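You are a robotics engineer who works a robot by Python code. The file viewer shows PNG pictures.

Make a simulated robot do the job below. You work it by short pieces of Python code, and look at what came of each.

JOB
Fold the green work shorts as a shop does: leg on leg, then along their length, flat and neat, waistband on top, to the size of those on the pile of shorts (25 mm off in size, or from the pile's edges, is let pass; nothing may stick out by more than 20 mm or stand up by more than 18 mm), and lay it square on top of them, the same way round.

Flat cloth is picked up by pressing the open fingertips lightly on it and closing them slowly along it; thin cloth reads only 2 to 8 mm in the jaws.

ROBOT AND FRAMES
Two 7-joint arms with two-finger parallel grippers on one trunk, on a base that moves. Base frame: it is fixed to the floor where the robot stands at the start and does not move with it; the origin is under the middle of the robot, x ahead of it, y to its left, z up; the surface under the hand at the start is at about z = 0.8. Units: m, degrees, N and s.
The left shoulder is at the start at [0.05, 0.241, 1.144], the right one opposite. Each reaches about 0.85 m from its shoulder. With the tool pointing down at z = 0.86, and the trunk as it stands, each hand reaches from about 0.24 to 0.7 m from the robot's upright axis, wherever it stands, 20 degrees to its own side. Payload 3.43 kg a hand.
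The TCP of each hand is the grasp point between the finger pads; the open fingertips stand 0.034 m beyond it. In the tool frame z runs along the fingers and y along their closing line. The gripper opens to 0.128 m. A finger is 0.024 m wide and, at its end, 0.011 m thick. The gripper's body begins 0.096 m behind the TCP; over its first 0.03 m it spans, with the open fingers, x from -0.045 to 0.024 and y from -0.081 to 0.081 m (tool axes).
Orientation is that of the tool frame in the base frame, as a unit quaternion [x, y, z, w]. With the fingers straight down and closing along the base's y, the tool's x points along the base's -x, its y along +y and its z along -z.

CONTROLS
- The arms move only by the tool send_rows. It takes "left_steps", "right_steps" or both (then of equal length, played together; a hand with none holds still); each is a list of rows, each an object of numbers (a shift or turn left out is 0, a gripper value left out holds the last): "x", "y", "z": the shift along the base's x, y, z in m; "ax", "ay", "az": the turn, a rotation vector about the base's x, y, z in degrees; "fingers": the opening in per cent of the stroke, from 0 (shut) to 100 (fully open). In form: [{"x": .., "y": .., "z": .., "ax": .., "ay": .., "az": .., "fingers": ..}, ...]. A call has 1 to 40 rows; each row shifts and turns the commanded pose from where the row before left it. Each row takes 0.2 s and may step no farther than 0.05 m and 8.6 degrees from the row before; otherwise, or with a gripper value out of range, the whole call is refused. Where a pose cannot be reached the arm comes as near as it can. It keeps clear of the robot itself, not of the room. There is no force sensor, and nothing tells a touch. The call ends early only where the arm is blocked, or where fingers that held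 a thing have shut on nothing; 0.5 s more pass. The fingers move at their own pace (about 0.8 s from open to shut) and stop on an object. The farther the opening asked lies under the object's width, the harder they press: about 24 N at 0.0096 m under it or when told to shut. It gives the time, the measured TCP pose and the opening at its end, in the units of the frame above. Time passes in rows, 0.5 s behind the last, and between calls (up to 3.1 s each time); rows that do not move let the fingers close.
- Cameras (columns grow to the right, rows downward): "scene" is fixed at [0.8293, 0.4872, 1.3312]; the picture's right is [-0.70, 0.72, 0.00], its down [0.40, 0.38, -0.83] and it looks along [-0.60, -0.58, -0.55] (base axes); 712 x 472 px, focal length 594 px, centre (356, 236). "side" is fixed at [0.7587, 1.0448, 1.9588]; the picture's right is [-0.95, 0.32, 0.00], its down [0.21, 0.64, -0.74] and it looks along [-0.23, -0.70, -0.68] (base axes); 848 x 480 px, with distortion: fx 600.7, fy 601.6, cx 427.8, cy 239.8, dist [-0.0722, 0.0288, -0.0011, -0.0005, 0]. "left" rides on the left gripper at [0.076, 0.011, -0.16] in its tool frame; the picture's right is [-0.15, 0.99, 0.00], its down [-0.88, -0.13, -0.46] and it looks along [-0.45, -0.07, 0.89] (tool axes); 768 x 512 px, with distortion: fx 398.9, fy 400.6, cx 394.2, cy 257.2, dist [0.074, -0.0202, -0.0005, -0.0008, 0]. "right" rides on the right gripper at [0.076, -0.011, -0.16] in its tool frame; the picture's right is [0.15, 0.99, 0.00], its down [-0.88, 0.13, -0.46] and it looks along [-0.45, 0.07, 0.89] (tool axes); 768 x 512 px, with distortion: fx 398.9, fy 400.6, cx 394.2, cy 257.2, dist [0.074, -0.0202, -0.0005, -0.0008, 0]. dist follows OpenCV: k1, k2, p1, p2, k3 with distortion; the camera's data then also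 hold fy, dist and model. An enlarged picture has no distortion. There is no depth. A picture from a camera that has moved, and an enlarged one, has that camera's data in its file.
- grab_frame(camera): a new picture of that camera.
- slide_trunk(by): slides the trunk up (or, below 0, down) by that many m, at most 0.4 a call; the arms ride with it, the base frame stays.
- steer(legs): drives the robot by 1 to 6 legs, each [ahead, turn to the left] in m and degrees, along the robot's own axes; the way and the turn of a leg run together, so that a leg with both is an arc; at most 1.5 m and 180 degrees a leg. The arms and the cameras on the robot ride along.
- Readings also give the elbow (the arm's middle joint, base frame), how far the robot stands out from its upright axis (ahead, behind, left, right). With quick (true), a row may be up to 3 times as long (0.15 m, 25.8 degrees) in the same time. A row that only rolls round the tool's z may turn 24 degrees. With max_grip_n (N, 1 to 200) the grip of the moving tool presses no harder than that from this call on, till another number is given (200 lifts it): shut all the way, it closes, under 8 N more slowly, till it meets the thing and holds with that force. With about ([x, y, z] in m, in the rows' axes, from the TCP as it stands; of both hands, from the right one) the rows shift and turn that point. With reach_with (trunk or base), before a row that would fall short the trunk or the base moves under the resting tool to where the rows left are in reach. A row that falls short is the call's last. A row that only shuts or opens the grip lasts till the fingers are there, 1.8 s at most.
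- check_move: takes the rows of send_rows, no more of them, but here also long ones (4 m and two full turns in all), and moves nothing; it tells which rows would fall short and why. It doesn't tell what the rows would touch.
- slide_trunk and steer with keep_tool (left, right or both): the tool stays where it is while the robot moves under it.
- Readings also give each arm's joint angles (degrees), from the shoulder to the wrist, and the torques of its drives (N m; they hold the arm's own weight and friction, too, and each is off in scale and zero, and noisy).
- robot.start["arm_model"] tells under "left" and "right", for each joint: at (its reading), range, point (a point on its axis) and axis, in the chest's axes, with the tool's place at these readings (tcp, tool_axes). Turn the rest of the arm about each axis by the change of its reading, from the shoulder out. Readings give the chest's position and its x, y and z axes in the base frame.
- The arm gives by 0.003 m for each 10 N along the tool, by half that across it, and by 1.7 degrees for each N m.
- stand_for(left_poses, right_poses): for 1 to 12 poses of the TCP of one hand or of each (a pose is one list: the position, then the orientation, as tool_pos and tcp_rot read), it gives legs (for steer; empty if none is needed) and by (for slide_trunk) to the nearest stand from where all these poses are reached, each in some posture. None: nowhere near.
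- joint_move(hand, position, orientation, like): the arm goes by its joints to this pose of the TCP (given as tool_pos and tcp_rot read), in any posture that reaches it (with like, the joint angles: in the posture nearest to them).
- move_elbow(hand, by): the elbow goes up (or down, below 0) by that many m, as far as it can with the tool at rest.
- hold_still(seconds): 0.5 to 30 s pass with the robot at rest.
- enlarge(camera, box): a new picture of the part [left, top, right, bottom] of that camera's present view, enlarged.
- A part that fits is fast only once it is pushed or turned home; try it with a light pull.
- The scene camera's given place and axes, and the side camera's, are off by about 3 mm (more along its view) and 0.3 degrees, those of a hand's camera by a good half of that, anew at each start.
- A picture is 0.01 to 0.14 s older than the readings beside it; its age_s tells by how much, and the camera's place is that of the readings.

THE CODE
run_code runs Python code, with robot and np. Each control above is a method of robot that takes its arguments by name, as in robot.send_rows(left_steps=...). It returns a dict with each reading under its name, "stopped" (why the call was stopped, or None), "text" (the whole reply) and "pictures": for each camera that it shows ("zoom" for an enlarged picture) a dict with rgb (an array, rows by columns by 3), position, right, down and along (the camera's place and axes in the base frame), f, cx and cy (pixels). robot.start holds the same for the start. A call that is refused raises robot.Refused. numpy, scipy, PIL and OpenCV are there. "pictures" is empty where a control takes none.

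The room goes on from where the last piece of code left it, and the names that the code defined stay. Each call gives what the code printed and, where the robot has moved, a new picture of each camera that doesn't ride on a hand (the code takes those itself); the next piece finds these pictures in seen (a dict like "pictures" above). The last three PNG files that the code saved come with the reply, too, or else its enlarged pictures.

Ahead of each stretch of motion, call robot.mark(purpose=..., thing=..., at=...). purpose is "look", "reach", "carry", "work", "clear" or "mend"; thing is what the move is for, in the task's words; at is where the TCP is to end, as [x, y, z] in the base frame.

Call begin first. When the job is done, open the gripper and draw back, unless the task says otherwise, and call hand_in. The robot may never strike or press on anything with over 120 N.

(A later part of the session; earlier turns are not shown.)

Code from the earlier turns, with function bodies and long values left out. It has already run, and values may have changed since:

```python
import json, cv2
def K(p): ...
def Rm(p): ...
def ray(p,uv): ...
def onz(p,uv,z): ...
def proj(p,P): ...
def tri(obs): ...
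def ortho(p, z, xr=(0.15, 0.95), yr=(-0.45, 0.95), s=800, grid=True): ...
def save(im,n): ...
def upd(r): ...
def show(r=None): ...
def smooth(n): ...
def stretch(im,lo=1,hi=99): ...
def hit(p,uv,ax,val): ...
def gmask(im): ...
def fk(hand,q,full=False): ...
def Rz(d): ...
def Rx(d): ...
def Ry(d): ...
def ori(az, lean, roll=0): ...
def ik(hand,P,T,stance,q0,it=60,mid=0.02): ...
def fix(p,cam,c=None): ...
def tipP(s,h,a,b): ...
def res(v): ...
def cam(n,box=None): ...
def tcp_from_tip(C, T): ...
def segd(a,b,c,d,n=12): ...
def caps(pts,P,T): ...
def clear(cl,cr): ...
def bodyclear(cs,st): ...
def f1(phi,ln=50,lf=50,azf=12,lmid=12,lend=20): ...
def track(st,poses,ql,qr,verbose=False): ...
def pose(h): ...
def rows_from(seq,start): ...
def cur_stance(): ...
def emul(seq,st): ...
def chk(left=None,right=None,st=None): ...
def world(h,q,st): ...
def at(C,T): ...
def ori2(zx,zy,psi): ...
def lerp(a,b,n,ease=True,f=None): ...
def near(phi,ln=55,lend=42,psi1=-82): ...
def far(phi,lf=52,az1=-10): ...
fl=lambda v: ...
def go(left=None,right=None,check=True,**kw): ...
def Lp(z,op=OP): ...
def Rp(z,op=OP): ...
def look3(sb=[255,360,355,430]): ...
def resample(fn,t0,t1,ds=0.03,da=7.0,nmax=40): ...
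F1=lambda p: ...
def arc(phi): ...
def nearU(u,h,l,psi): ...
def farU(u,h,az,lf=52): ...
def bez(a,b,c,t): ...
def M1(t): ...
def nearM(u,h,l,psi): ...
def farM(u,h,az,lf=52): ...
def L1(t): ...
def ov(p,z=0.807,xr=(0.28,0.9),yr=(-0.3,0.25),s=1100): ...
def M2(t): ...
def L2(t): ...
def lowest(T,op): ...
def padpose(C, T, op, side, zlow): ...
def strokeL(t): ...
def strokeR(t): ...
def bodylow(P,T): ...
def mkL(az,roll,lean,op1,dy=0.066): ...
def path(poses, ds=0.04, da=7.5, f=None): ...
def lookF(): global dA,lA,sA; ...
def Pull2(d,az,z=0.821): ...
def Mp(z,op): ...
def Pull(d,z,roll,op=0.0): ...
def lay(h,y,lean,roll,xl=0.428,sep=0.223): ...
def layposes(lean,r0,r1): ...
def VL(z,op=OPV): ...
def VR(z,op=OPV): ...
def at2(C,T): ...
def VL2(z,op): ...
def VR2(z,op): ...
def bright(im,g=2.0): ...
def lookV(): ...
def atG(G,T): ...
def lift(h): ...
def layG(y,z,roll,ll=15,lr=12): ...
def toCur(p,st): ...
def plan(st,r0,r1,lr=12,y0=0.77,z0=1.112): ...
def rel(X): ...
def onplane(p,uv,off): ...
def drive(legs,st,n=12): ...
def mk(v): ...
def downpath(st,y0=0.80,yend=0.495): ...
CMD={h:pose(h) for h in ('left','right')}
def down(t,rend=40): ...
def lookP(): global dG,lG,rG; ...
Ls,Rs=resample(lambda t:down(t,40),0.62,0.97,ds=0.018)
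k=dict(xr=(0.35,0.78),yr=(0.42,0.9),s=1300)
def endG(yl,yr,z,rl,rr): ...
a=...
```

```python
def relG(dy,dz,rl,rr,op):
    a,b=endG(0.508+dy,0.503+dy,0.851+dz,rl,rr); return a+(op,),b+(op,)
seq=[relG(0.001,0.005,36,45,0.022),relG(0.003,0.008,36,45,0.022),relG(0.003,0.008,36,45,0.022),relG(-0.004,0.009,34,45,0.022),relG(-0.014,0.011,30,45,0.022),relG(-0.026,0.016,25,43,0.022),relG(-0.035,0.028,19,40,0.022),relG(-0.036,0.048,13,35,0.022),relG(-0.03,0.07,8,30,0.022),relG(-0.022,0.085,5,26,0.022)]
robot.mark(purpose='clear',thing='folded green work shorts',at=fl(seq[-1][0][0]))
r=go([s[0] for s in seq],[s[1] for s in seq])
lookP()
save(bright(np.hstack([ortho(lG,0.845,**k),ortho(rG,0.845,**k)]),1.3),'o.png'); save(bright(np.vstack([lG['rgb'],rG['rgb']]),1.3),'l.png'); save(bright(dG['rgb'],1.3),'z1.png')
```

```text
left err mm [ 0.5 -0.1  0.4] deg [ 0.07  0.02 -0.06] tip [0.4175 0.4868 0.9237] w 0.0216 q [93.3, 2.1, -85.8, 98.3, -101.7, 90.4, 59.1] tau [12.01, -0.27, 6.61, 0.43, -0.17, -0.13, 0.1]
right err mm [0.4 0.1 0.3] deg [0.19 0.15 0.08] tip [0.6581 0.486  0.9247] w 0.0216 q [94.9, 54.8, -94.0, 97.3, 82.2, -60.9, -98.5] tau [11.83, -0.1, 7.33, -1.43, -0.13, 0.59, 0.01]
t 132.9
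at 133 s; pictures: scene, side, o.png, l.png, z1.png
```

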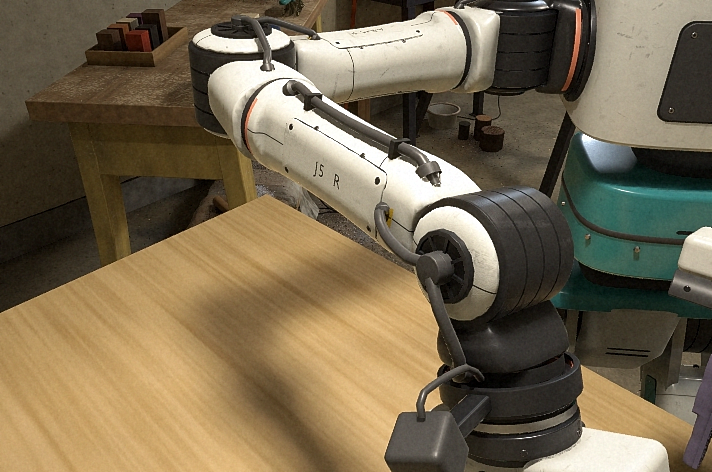

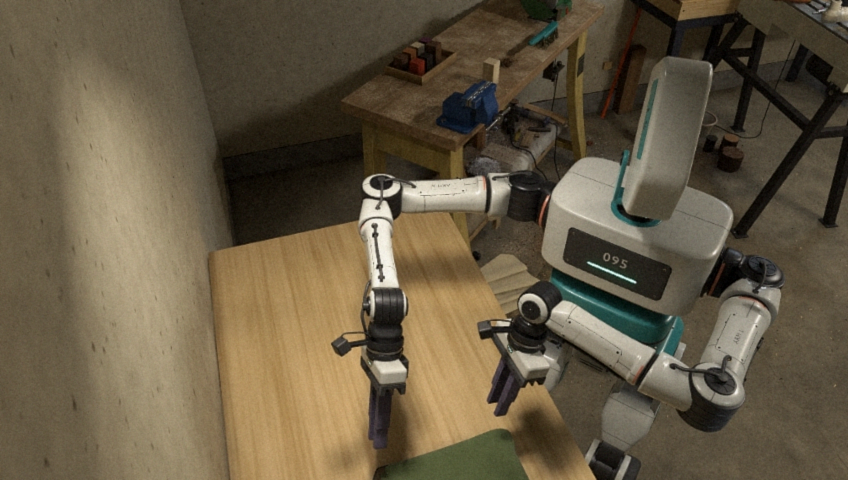

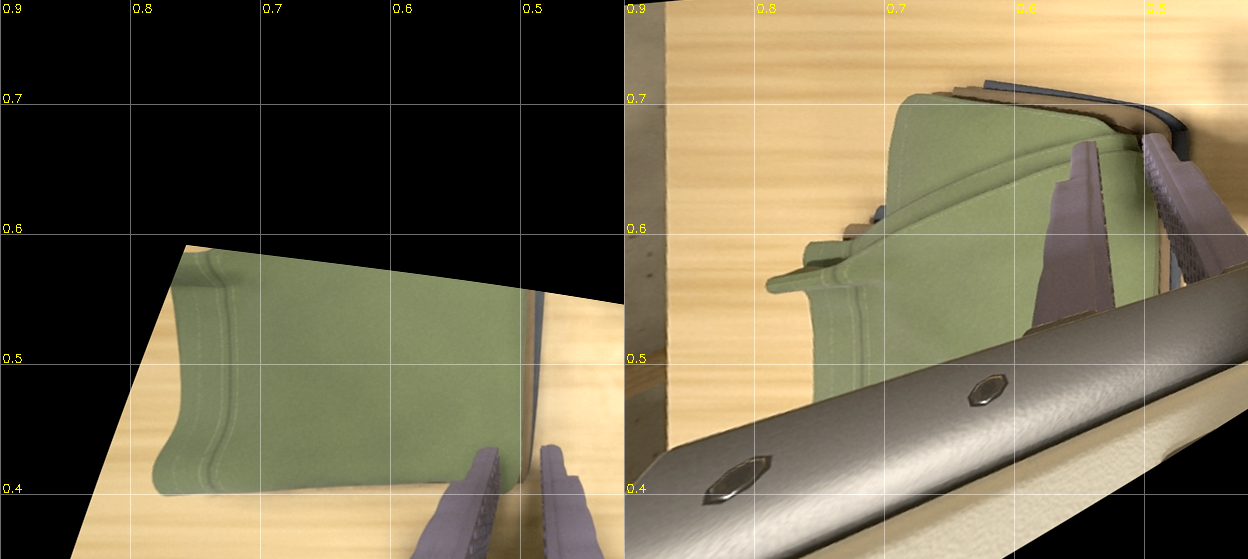

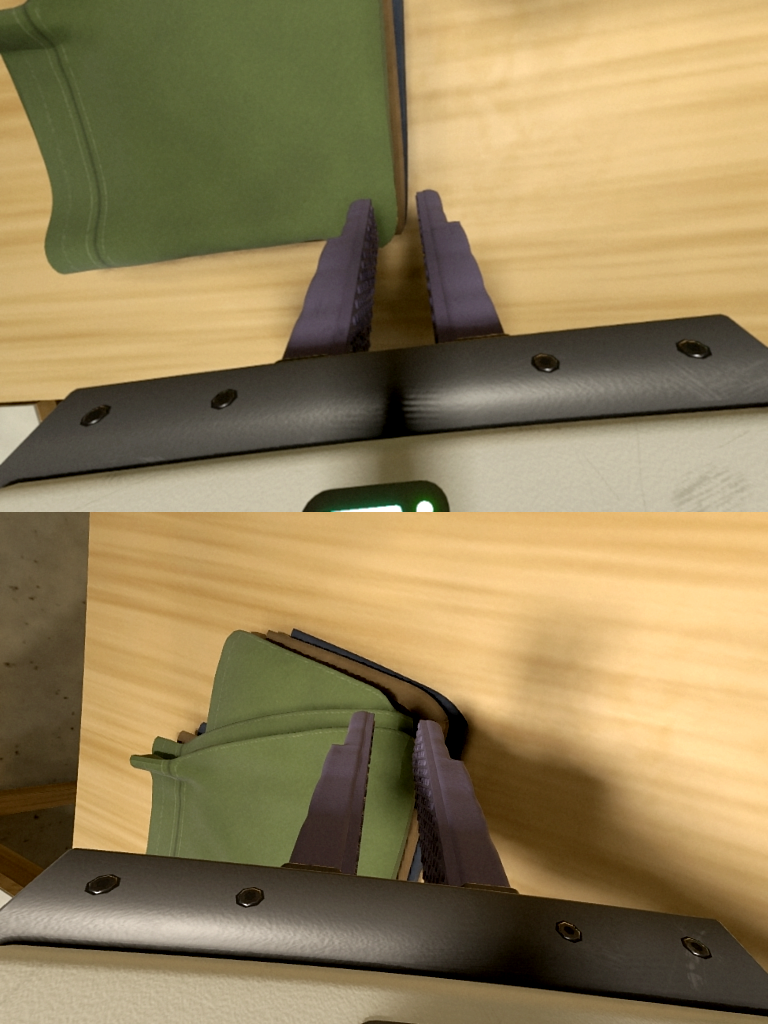

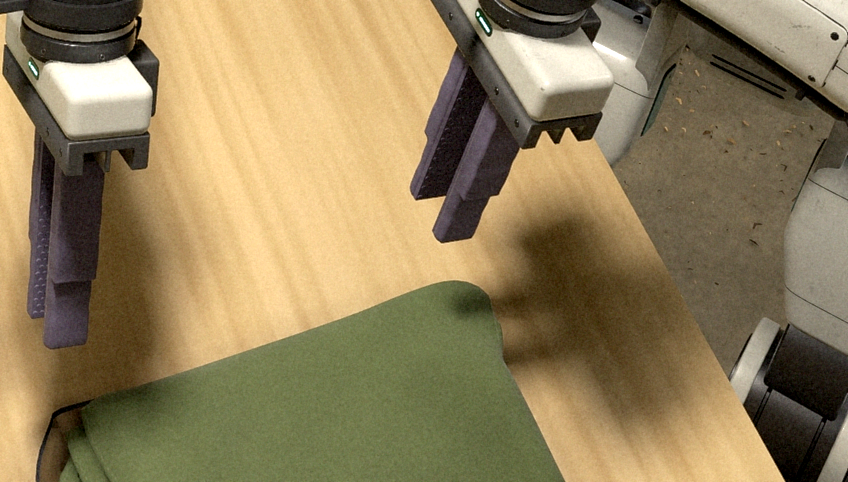

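```python
def campos(h,P,T): return P+T@np.array([0.076,0.011 if h=='left' else -0.011,-0.16])
a,b=endG(0.508,0.503,0.8525,36.6,45.7); cl0=campos('left',*a); cr0=campos('right',*b); cl1=lG['position']; cr1=rG['position']
def tri2(rays):
    A=np.zeros((3,3));bb=np.zeros(3)
    for o,X in rays:
        v=np.array(X)-o; v/=np.linalg.norm(v); M=np.eye(3)-np.outer(v,v);A+=M;bb+=M@o
    return np.linalg.solve(A,bb)
def op_(u,v,z,right=False): return [0.78-v/1300,0.9-(u-(624 if right else 0))/1300,z]
print(cl0,cr0,cl1,cr1)
print('lip tip',tri2([(cl0,op_(66,240,0.84)),(cr0,op_(697,305,0.84,True)),(cr1,op_(766,286,0.845,True))]))
print('spine loop top',tri2([(cl0,op_(77,480,0.84)),(cl1,op_(152,478,0.845))]))
print('band middle',tri2([(cl0,op_(167,365,0.84)),(cl1,op_(181,365,0.845))]),tri2([(cl0,op_(216,365,0.84)),(cl1,op_(232,365,0.845))]))
print('lower waist corner',tri2([(cr0,op_(803,257,0.84,True)),(cr1,op_(804,250,0.845,True))]))
save(bright(cam('right',[110,100,480,350])['rgb'],1.2),'r.png'); save(bright(cam('left',[0,0,450,300])['rgb'],1.2),'l.png'); save(bright(cam('side',[440,405,560,480])['rgb'],1.2),'z1.png')
```

```text
[0.4522 0.3822 1.005 ] [0.6952 0.3715 0.9997] [0.4533 0.4612 1.1304] [0.6998 0.4068 1.1176]
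lip tip [0.5703 0.7628 0.8678]
spine loop top [0.4174 0.753  0.8716]
band middle [0.4987 0.7616 0.8442] [0.4982 0.7203 0.8464]
lower waist corner [0.5815 0.7736 0.8355]
at 133 s; pictures: r.png, l.png, z1.png
```

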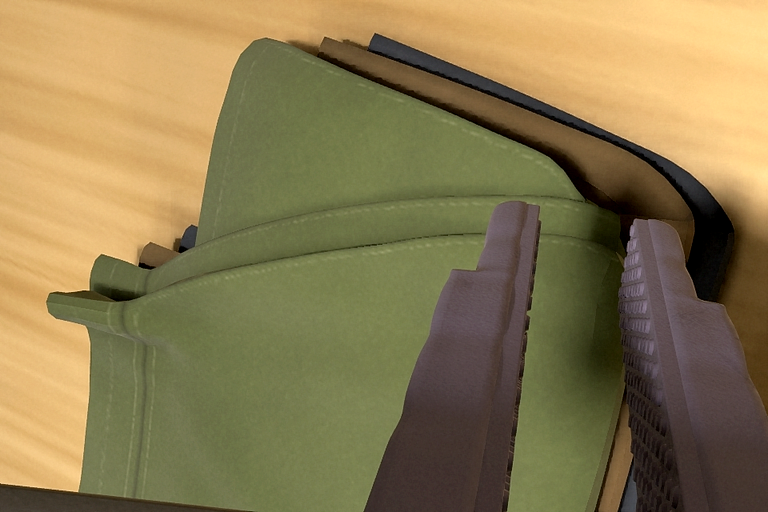

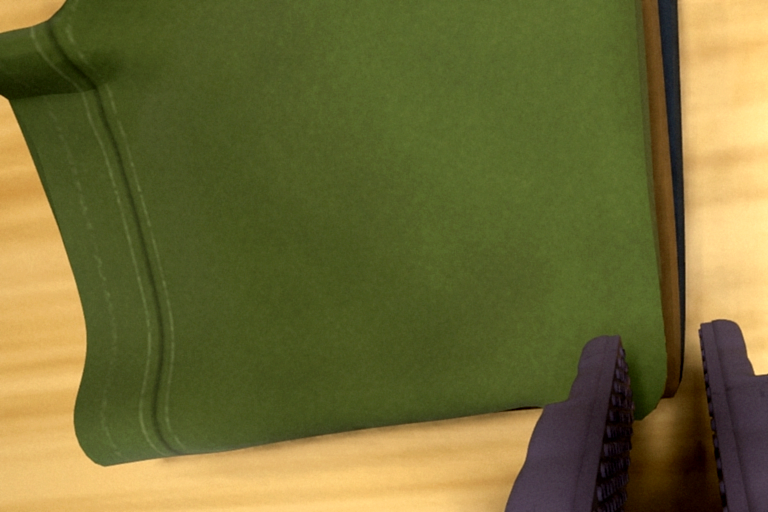

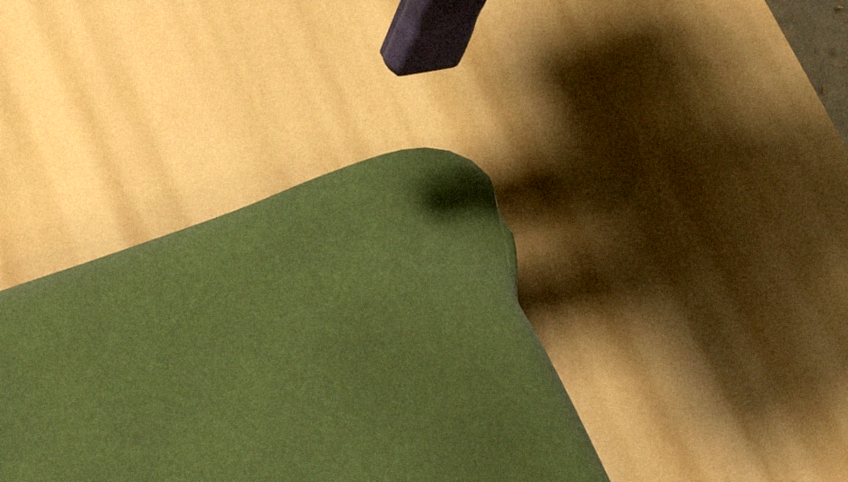

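```python
TIP=np.array([0,0,0.034])
def atT(C,T): return (np.array(C,float)-T@TIP,T)
TLp=ori(10,3); TRp=ori(80,45)
Lh=atT([0.409,0.738,0.895],TLp); Rh=at([0.540,0.742,0.885],TRp)
fL=path([CMD['left'],atT([0.41,0.66,0.94],ori(6,8)),Lh],f=lambda t:0.014); fR=path([CMD['right'],at([0.60,0.66,0.94],ori(45,32,10)),Rh],f=lambda t:0.0)
Ls,Rs=resample(lambda t:(fL(t),fR(t)),0,1); print(len(Ls))
print(chk(Ls+[atT([0.409,0.738,0.835],TLp)]*2,Rs+[at([0.545,0.742,0.848],TRp),at([0.58,0.742,0.836],TRp)]))
```

```text
14
every row is in reach
at 133 s; pictures: scene, side
```

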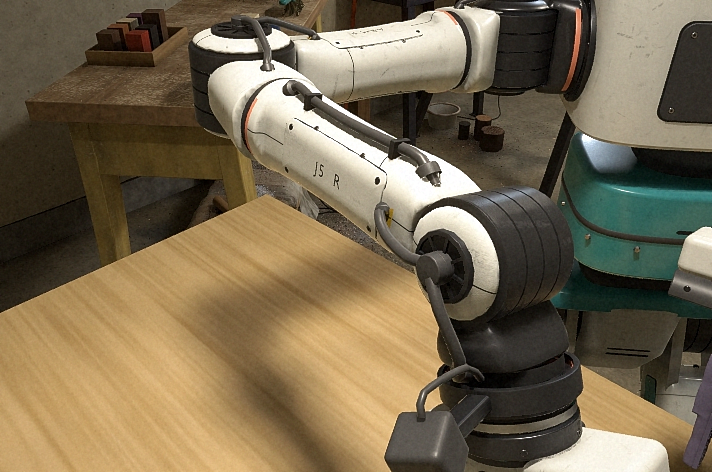

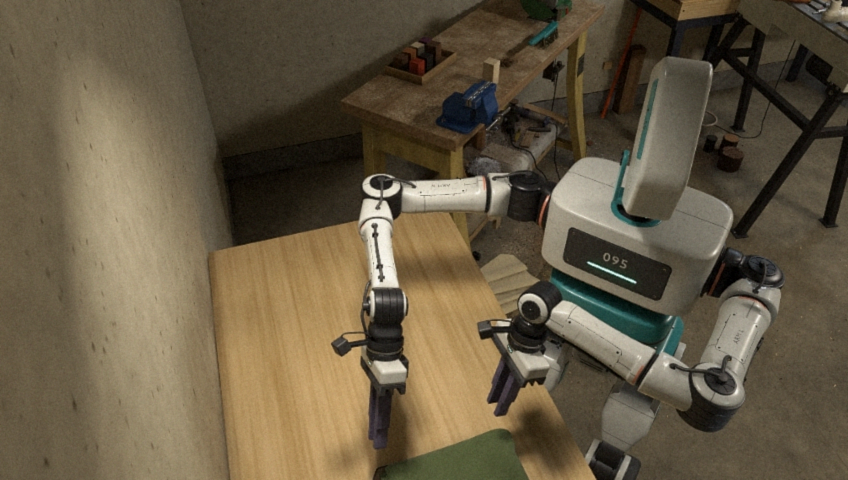

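```python
lH0,rH0=lG,rG
robot.mark(purpose='work',thing='green work shorts: press the waistband flat',at=fl(atT([0.409,0.738,0.838],TLp)[0]))
r=go(Ls,Rs)
lH1=cam('left'); rH1=cam('right'); save(bright(lH1['rgb'],1.2),'l.png'); save(bright(rH1['rgb'],1.2),'r.png')
```

```text
left err mm [ 0.2 -0.1  0.3] deg [-0.12 -0.23 -0.36] tip [0.3975 0.7358 0.8947] w 0.0137 q [88.9, 24.0, -84.4, 75.8, -93.3, 91.8, 23.1] tau [14.65, 0.47, 6.03, 1.35, 0.02, -0.18, 0.14]
right err mm [0.7 0.4 1. ] deg [-0.09  0.04  0.18] tip [0.5406 0.7424 0.8859] w 0.0 q [88.4, 18.3, -98.5, 75.7, 73.2, -38.3, -155.1] tau [14.95, 0.47, 7.31, -1.25, -0.15, 0.83, 0.09]
t 136.2
at 136 s; pictures: scene, side, l.png, r.png
```

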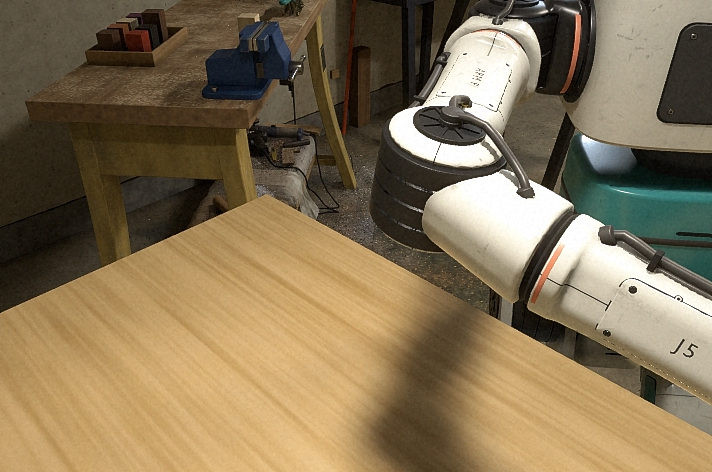

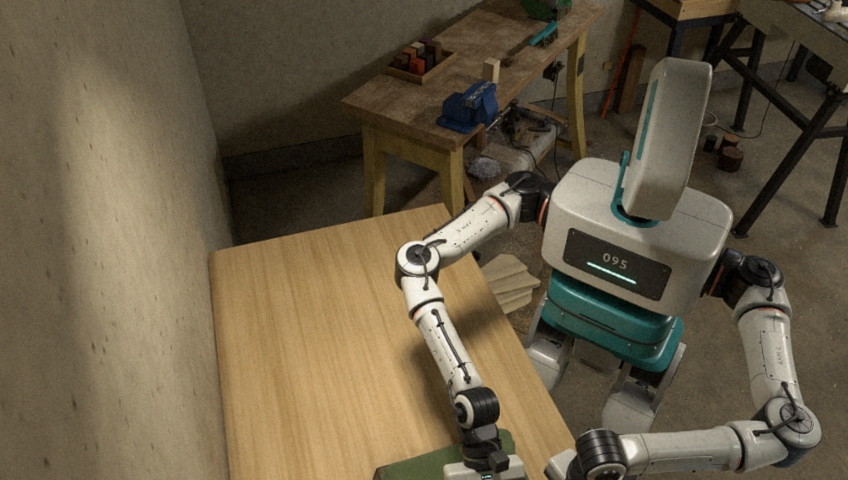

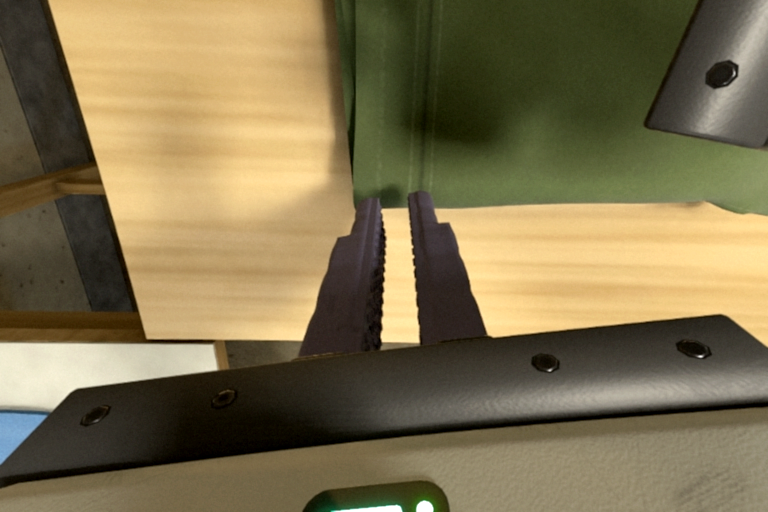

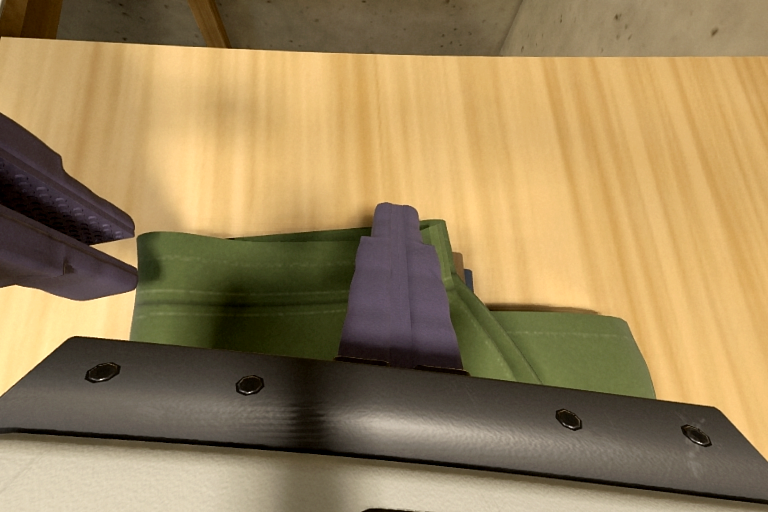

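```python
k2=dict(xr=(0.38,0.62),yr=(0.68,0.81),s=3000)
save(bright(np.hstack([ortho(p,0.848,**k2) for p in (lH0,lH1,rH1)]),1.0),'o.png')
from scipy.ndimage import gaussian_filter
def seamprof(views,xs,y0=0.72,zr=(0.83,0.885)):
    # plane sweep on the band's stitch pattern: best z per x
    out=[]
    ysamp=np.arange(y0-0.016,y0+0.016,0.0004)
    for x in xs:
        best=(-2,0,0)
        for z in np.arange(zr[0],zr[1],0.0005):
            sig=[]
            for p in views:
                X,Y=np.meshgrid(x+np.arange(-0.003,0.0031,0.001),ysamp); uv=proj(p,np.c_[X.ravel(),Y.ravel(),np.full(X.size,z)]).astype(np.float32)
                g=cv2.remap(p['rgb'][...,1].astype(np.float32),uv[:,0].reshape(X.shape),uv[:,1].reshape(X.shape),cv2.INTER_LINEAR).mean(1)
                g=np.log(g+3); g=gaussian_filter(g,2)-gaussian_filter(g,14); sig.append(g/np.linalg.norm(g))
            c=float(sig[0]@sig[1])
            if c>best[0]: best=(round(c,2),round(z,4),round(ysamp[np.argmin(sig[0]+sig[1])],4))
        out.append((round(x,3),)+best)
    return out
for o in seamprof([lH0,lH1],np.arange(0.41,0.53,0.01)): print(*o)
```

```text
code87:16: RuntimeWarning: invalid value encountered in divide
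  g=np.log(g+3); g=gaussian_filter(g,2)-gaussian_filter(g,14); sig.append(g/np.linalg.norm(g))
0.41 0.83 0.885 0.7288
0.42 0.98 0.859 0.7264
0.43 0.96 0.856 0.726
0.44 0.94 0.851 0.7256
0.45 0.87 0.8465 0.7256
0.46 0.94 0.8445 0.7252
0.47 0.96 0.843 0.7252
0.48 0.94 0.843 0.7252
0.49 0.93 0.843 0.7252
0.5 0.94 0.843 0.7252
0.51 0.87 0.843 0.7252
0.52 -2 0 0
0.53 -2 0 0
at 136 s; pictures: o.png
```

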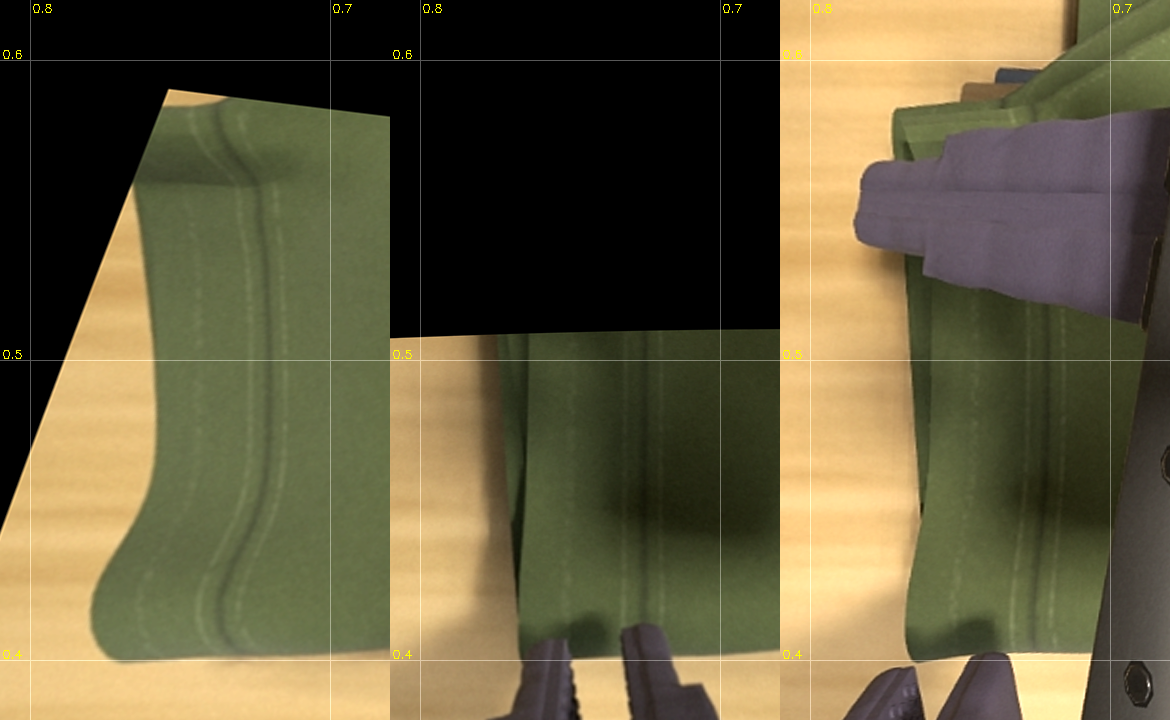

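```python
def LP(z,x=0.409,y=0.745): return atT([x,y,z],TLp)+(0.014,)
def RP(x,z,y=0.746): return at([x,y,z],TRp)+(0.0,)
Ls=[LP(0.882),LP(0.868),LP(0.857),LP(0.849),LP(0.843),LP(0.839),LP(0.837),LP(0.837)]
Rs=[RP(0.542,0.874),RP(0.547,0.863),RP(0.555,0.856),RP(0.564,0.851),RP(0.571,0.846),RP(0.575,0.841),RP(0.576,0.837),RP(0.576,0.837)]
r=go(Ls,Rs)
save(bright(cam('left',[230,0,600,260])['rgb'],1.2),'l.png'); save(bright(cam('right',[60,130,560,360])['rgb'],1.2),'r.png')
```

```text
left err mm [ 0.8 -0.2  1.7] deg [-0.11 -0.35 -0.36] tip [0.3981 0.7427 0.8381] w 0.0137 q [83.7, 24.1, -86.6, 74.3, -96.8, 86.1, 21.7] tau [13.21, 0.0, 5.06, 1.29, 0.22, -0.01, 0.09]
right err mm [ 0.  -0.2  1.9] deg [-0.01  0.11  0.21] tip [0.5759 0.7458 0.8389] w 0.0 q [82.3, 16.3, -97.7, 64.8, 78.6, -33.5, -167.4] tau [15.79, 1.02, 5.64, -1.13, -0.15, 0.48, 0.03]
t 138.1
at 138 s; pictures: scene, side, l.png, r.png
```

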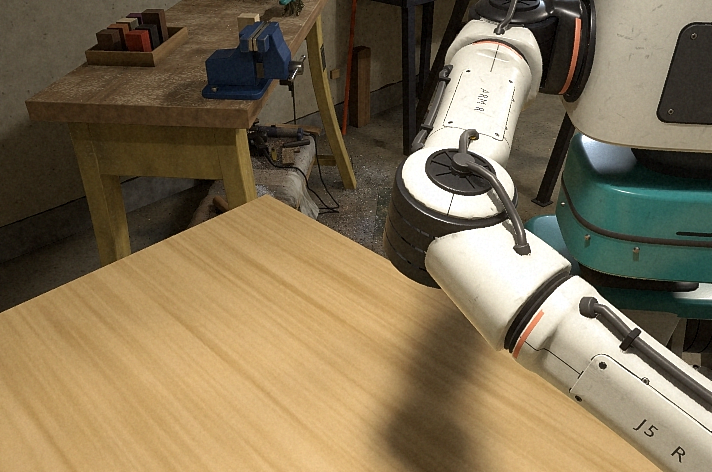

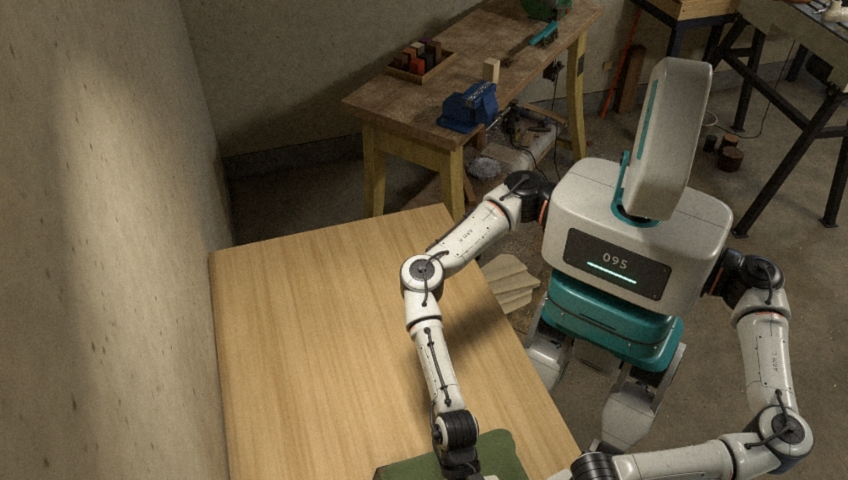

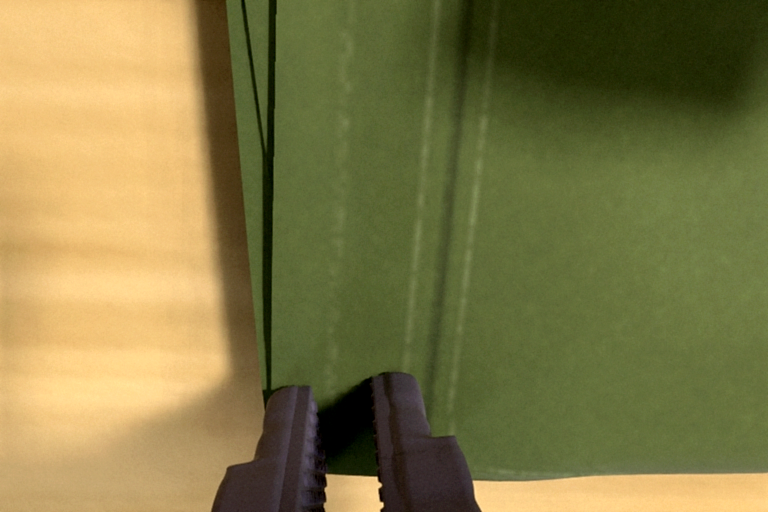

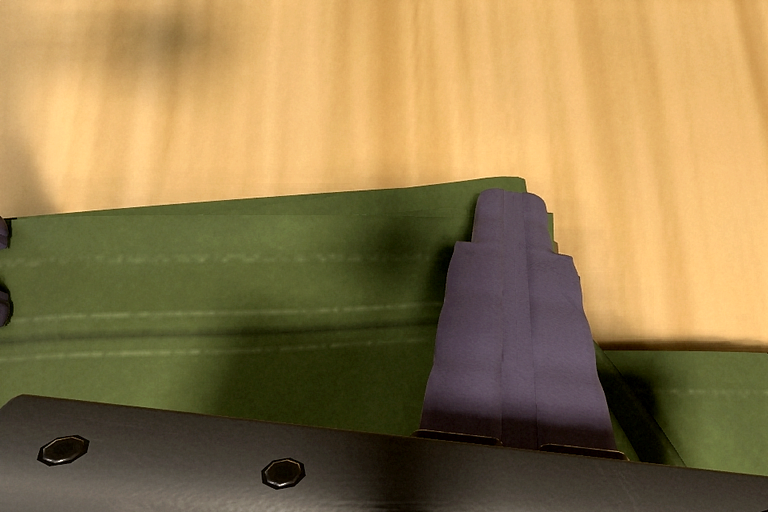

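```python
r=go([LP(0.835),LP(0.834)],[RP(0.576,0.835),RP(0.576,0.834)])
upd(robot.hold_still(seconds=3))
robot.mark(purpose='clear',thing='green work shorts',at=fl(LP(0.9)[0]))
Ls=[LP(0.84),LP(0.852),LP(0.87),LP(0.89,y=0.74),LP(0.905,y=0.73),LP(0.912,y=0.722)]
Rs=[RP(0.576,0.84),RP(0.576,0.852),RP(0.577,0.87),RP(0.583,0.89,0.735),RP(0.595,0.905,0.722),RP(0.605,0.912,0.712)]
r=go(Ls,Rs)
lH2=cam('left'); rH2=cam('right'); save(bright(lH2['rgb'],1.2),'l.png'); save(bright(rH2['rgb'],1.2),'r.png')
save(bright(np.hstack([ortho(p,0.848,**k2) for p in (lH1,lH2,rH2)]),1.0),'o.png')
```

```text
left err mm [ 0.8 -0.1  4. ] deg [-0.1  -0.46 -0.36] tip [0.3982 0.7428 0.8373] w 0.0137 q [83.6, 24.1, -86.6, 74.3, -96.9, 86.0, 21.6] tau [11.9, -0.38, 4.17, 1.18, 0.17, -0.04, 0.08]
right err mm [-0.1  0.2  3.8] deg [0.27 0.01 0.17] tip [0.5759 0.7464 0.8378] w 0.0 q [82.1, 16.2, -97.7, 64.5, 78.4, -33.2, -167.5] tau [13.7, 0.62, 5.3, -1.63, 0.03, 0.13, -0.02]
t 138.7
left err mm [-0.3  0.1  0.6] deg [ 0.   -0.34 -0.25] tip [0.397  0.7201 0.912 ] w 0.0137 q [90.4, 23.3, -83.4, 77.8, -92.4, 93.7, 26.0] tau [14.9, -0.82, 6.48, 0.73, 0.23, -0.06, 0.03]
right err mm [-0.2 -0.2  1.3] deg [-0.08  0.19  0.24] tip [0.6046 0.7118 0.9132] w 0.0 q [89.4, 24.3, -94.8, 71.6, 85.5, -40.3, -172.0] tau [16.04, -0.33, 7.14, -0.67, 0.0, 0.76, 0.03]
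t 143.3
at 143 s; pictures: scene, side, l.png, r.png, o.png
```

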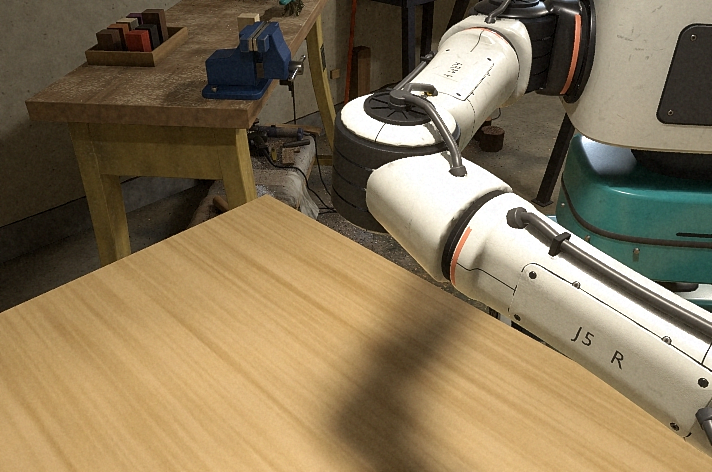

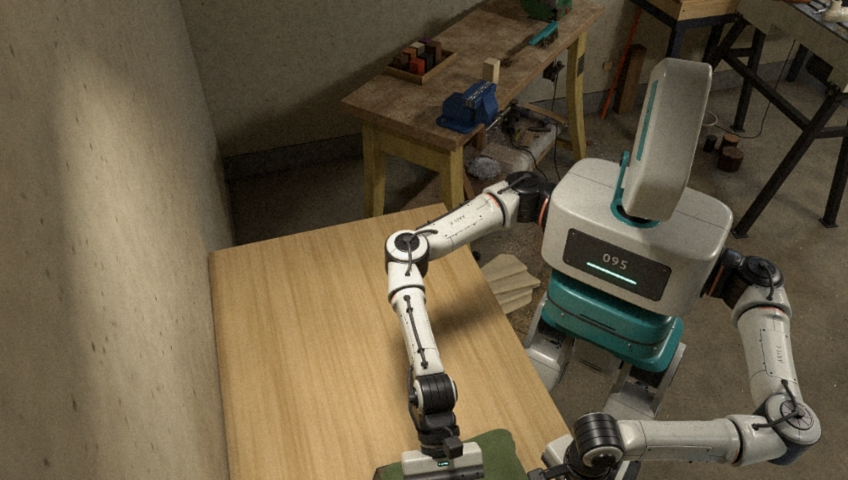

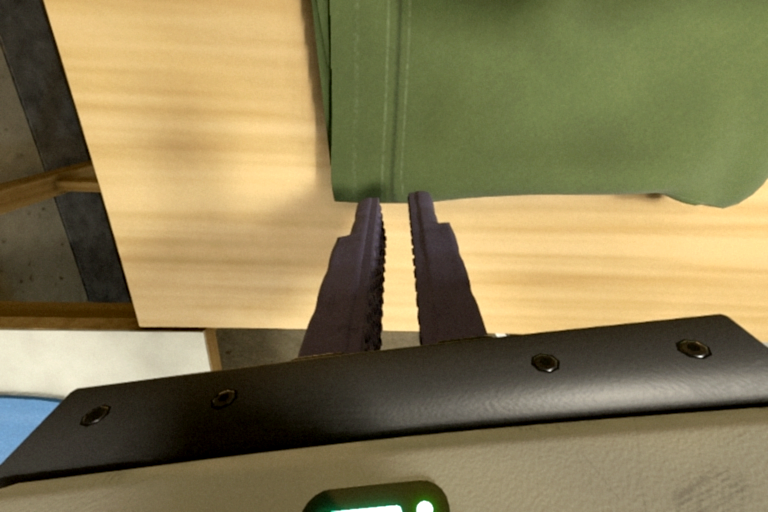

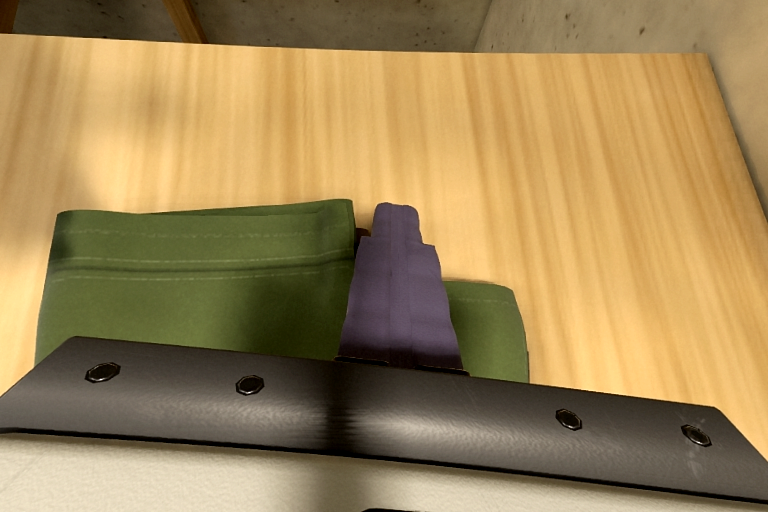

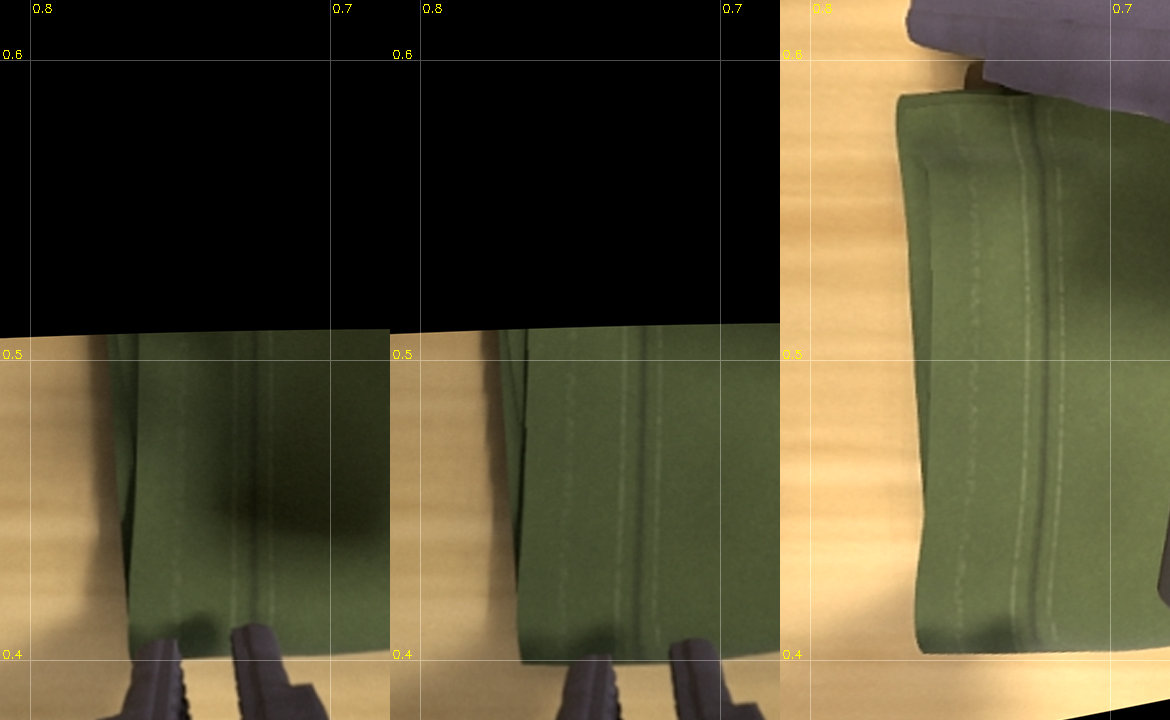

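```python
lH3=cam('left'); rH3=cam('right')
lZ=cam('left',[280,0,560,230]); rZ=cam('right',[30,170,400,330])
for o in seamprof([lZ,rZ],np.arange(0.41,0.51,0.01),zr=(0.83,0.875)): print(*o)
save(bright(cam('right',[290,175,400,290])['rgb'],1.2),'r.png'); save(bright(cam('left',[560,60,768,240])['rgb'],1.2),'l.png'); dZ=cam('side',[440,405,560,480]); save(bright(dZ['rgb'],1.2),'z1.png')
```

```text
0.41 0.99 0.842 0.728
0.42 1.0 0.8415 0.728
0.43 1.0 0.839 0.7272
0.44 1.0 0.8365 0.7268
0.45 1.0 0.835 0.7268
0.46 1.0 0.834 0.7264
0.47 0.99 0.8335 0.726
0.48 1.0 0.8335 0.726
0.49 1.0 0.8335 0.7256
0.5 1.0 0.8335 0.7256
0.51 0.99 0.8335 0.7252
at 143 s; pictures: r.png, l.png, z1.png
```

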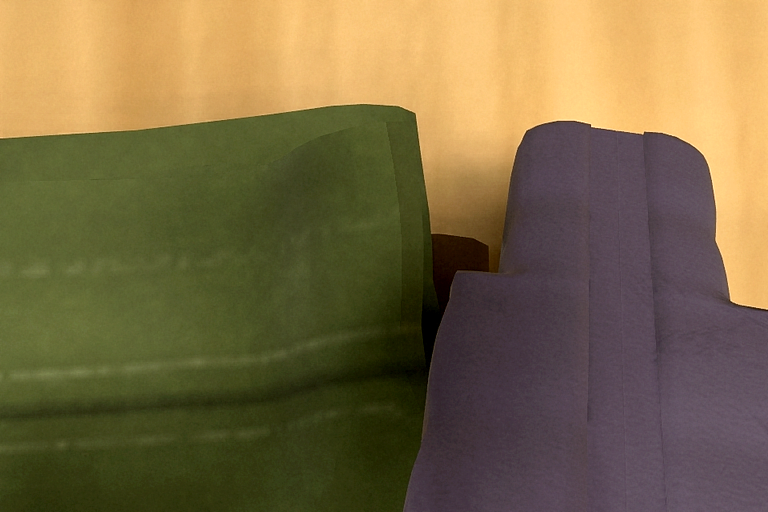

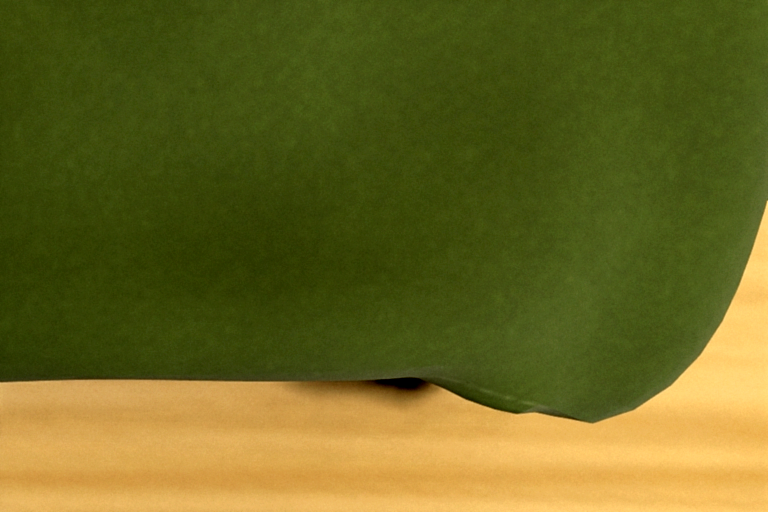

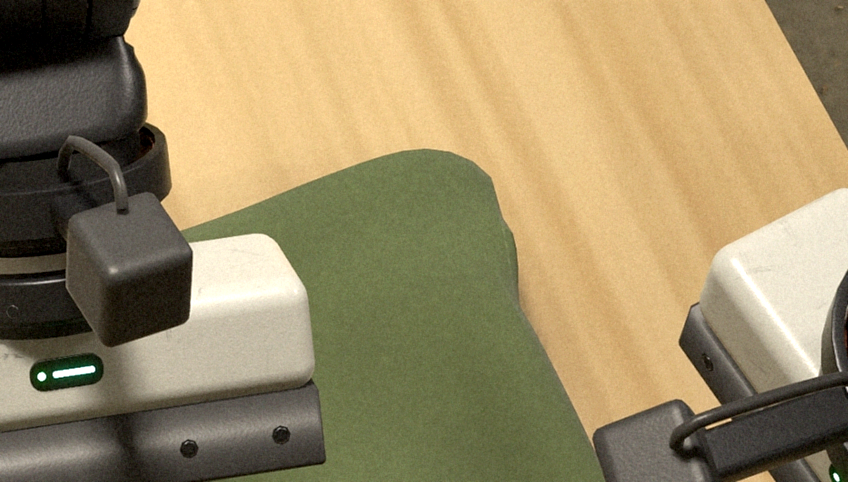

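```python
show()
l=cam('left'); r=cam('right'); s=cam('side',[360,350,620,480])
save(l['rgb'],'a.png'); save(r['rgb'],'b.png'); save(s['rgb'],'c.png')
```

```text
stopped None
time 143.3
left_tool_pos [0.4069, 0.7218, 0.9466]
left_tcp_rot [0.996, 0.085, 0.029, -0.002]
left_gripper_width 0.0137
left_joint angles [90.4, 23.3, -83.4, 77.8, -92.4, 93.7, 26.0]
left_elbow [0.102, 0.785, 1.148]
right_tool_pos [0.6021, 0.6965, 0.9458]
right_tcp_rot [0.707, 0.595, 0.291, -0.247]
right_gripper_width 0.0
right_joint angles [89.4, 24.3, -94.8, 71.6, 85.5, -40.3, -172.0]
right_elbow [0.53, 0.236, 1.139]
robot x, y, heading [0.0451, 0.3012, 37.9]
chest position [0.0458, 0.3014, 1.1435]
stands out [0.71, 0.28, 0.41, 0.42]
at 143 s; pictures: a.png, b.png, c.png
```

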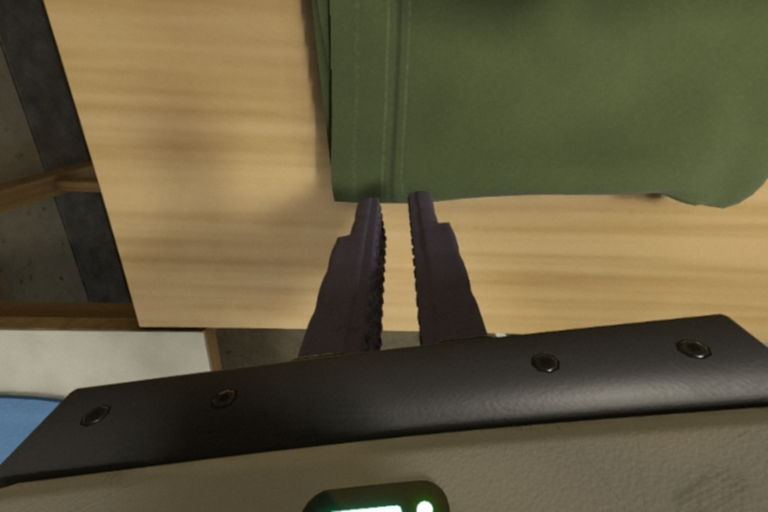

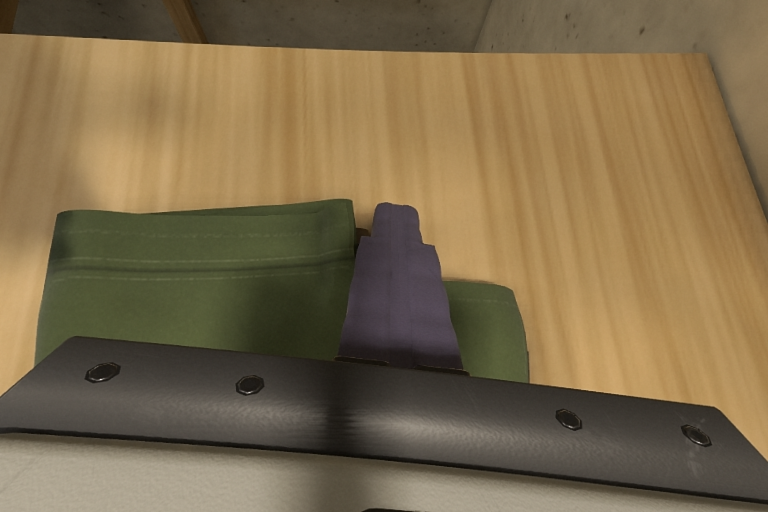

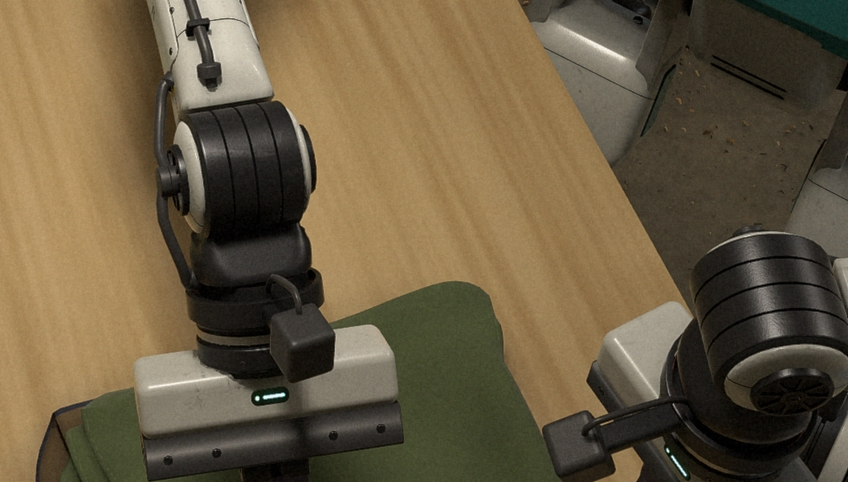

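```python
s=cam('side',[455,425,535,480]); lz=cam('left',[608,110,768,230])
save(bright(s['rgb'],1.6),'a.png'); save(bright(lz['rgb'],1.3),'b.png')
print(s['position'],lz['position'])
for nm in ('lH0','rH0'):
    p=globals()[nm]; print(nm,p['position'],p['along'])
save(np.hstack([lH0['rgb'],rH0['rgb']]),'c.png')
```

```text
[0.7582 1.0458 1.9589] [0.4746 0.7252 1.1088]
lH0 [0.4533 0.4612 1.1304] [-0.2089  0.147  -0.9669]
rH0 [0.6998 0.4068 1.1176] [-0.214   0.3498 -0.9121]
at 143 s; pictures: a.png, b.png, c.png
```

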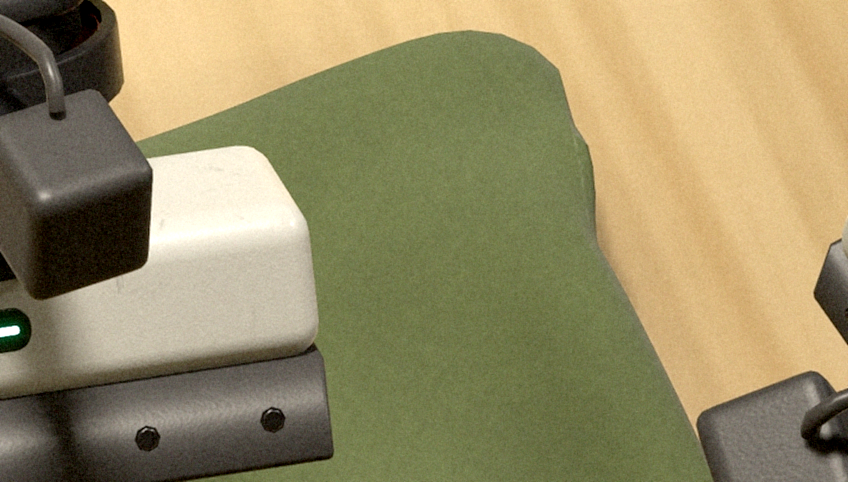

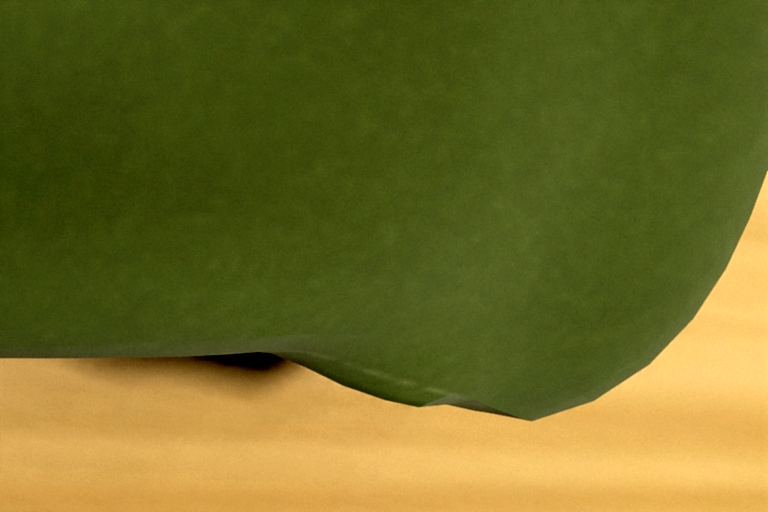

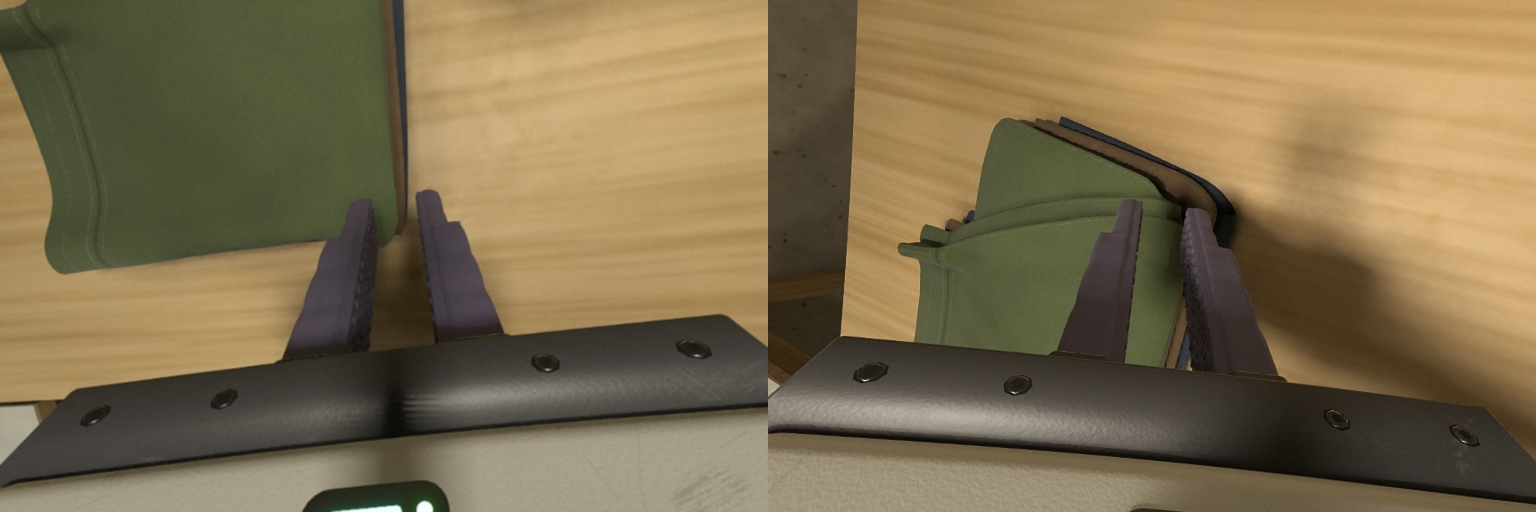

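```python
sF=cam('side',[440,405,560,480]); lF=cam('left')
ims=[bright(ortho(p,0.85,(0.36,0.74),(0.44,0.62),2000),1.4) for p in (lH0,sF,lF,rH0)]
save(np.hstack(ims),'a.png')
```

```text
at 143 s; pictures: a.png
```

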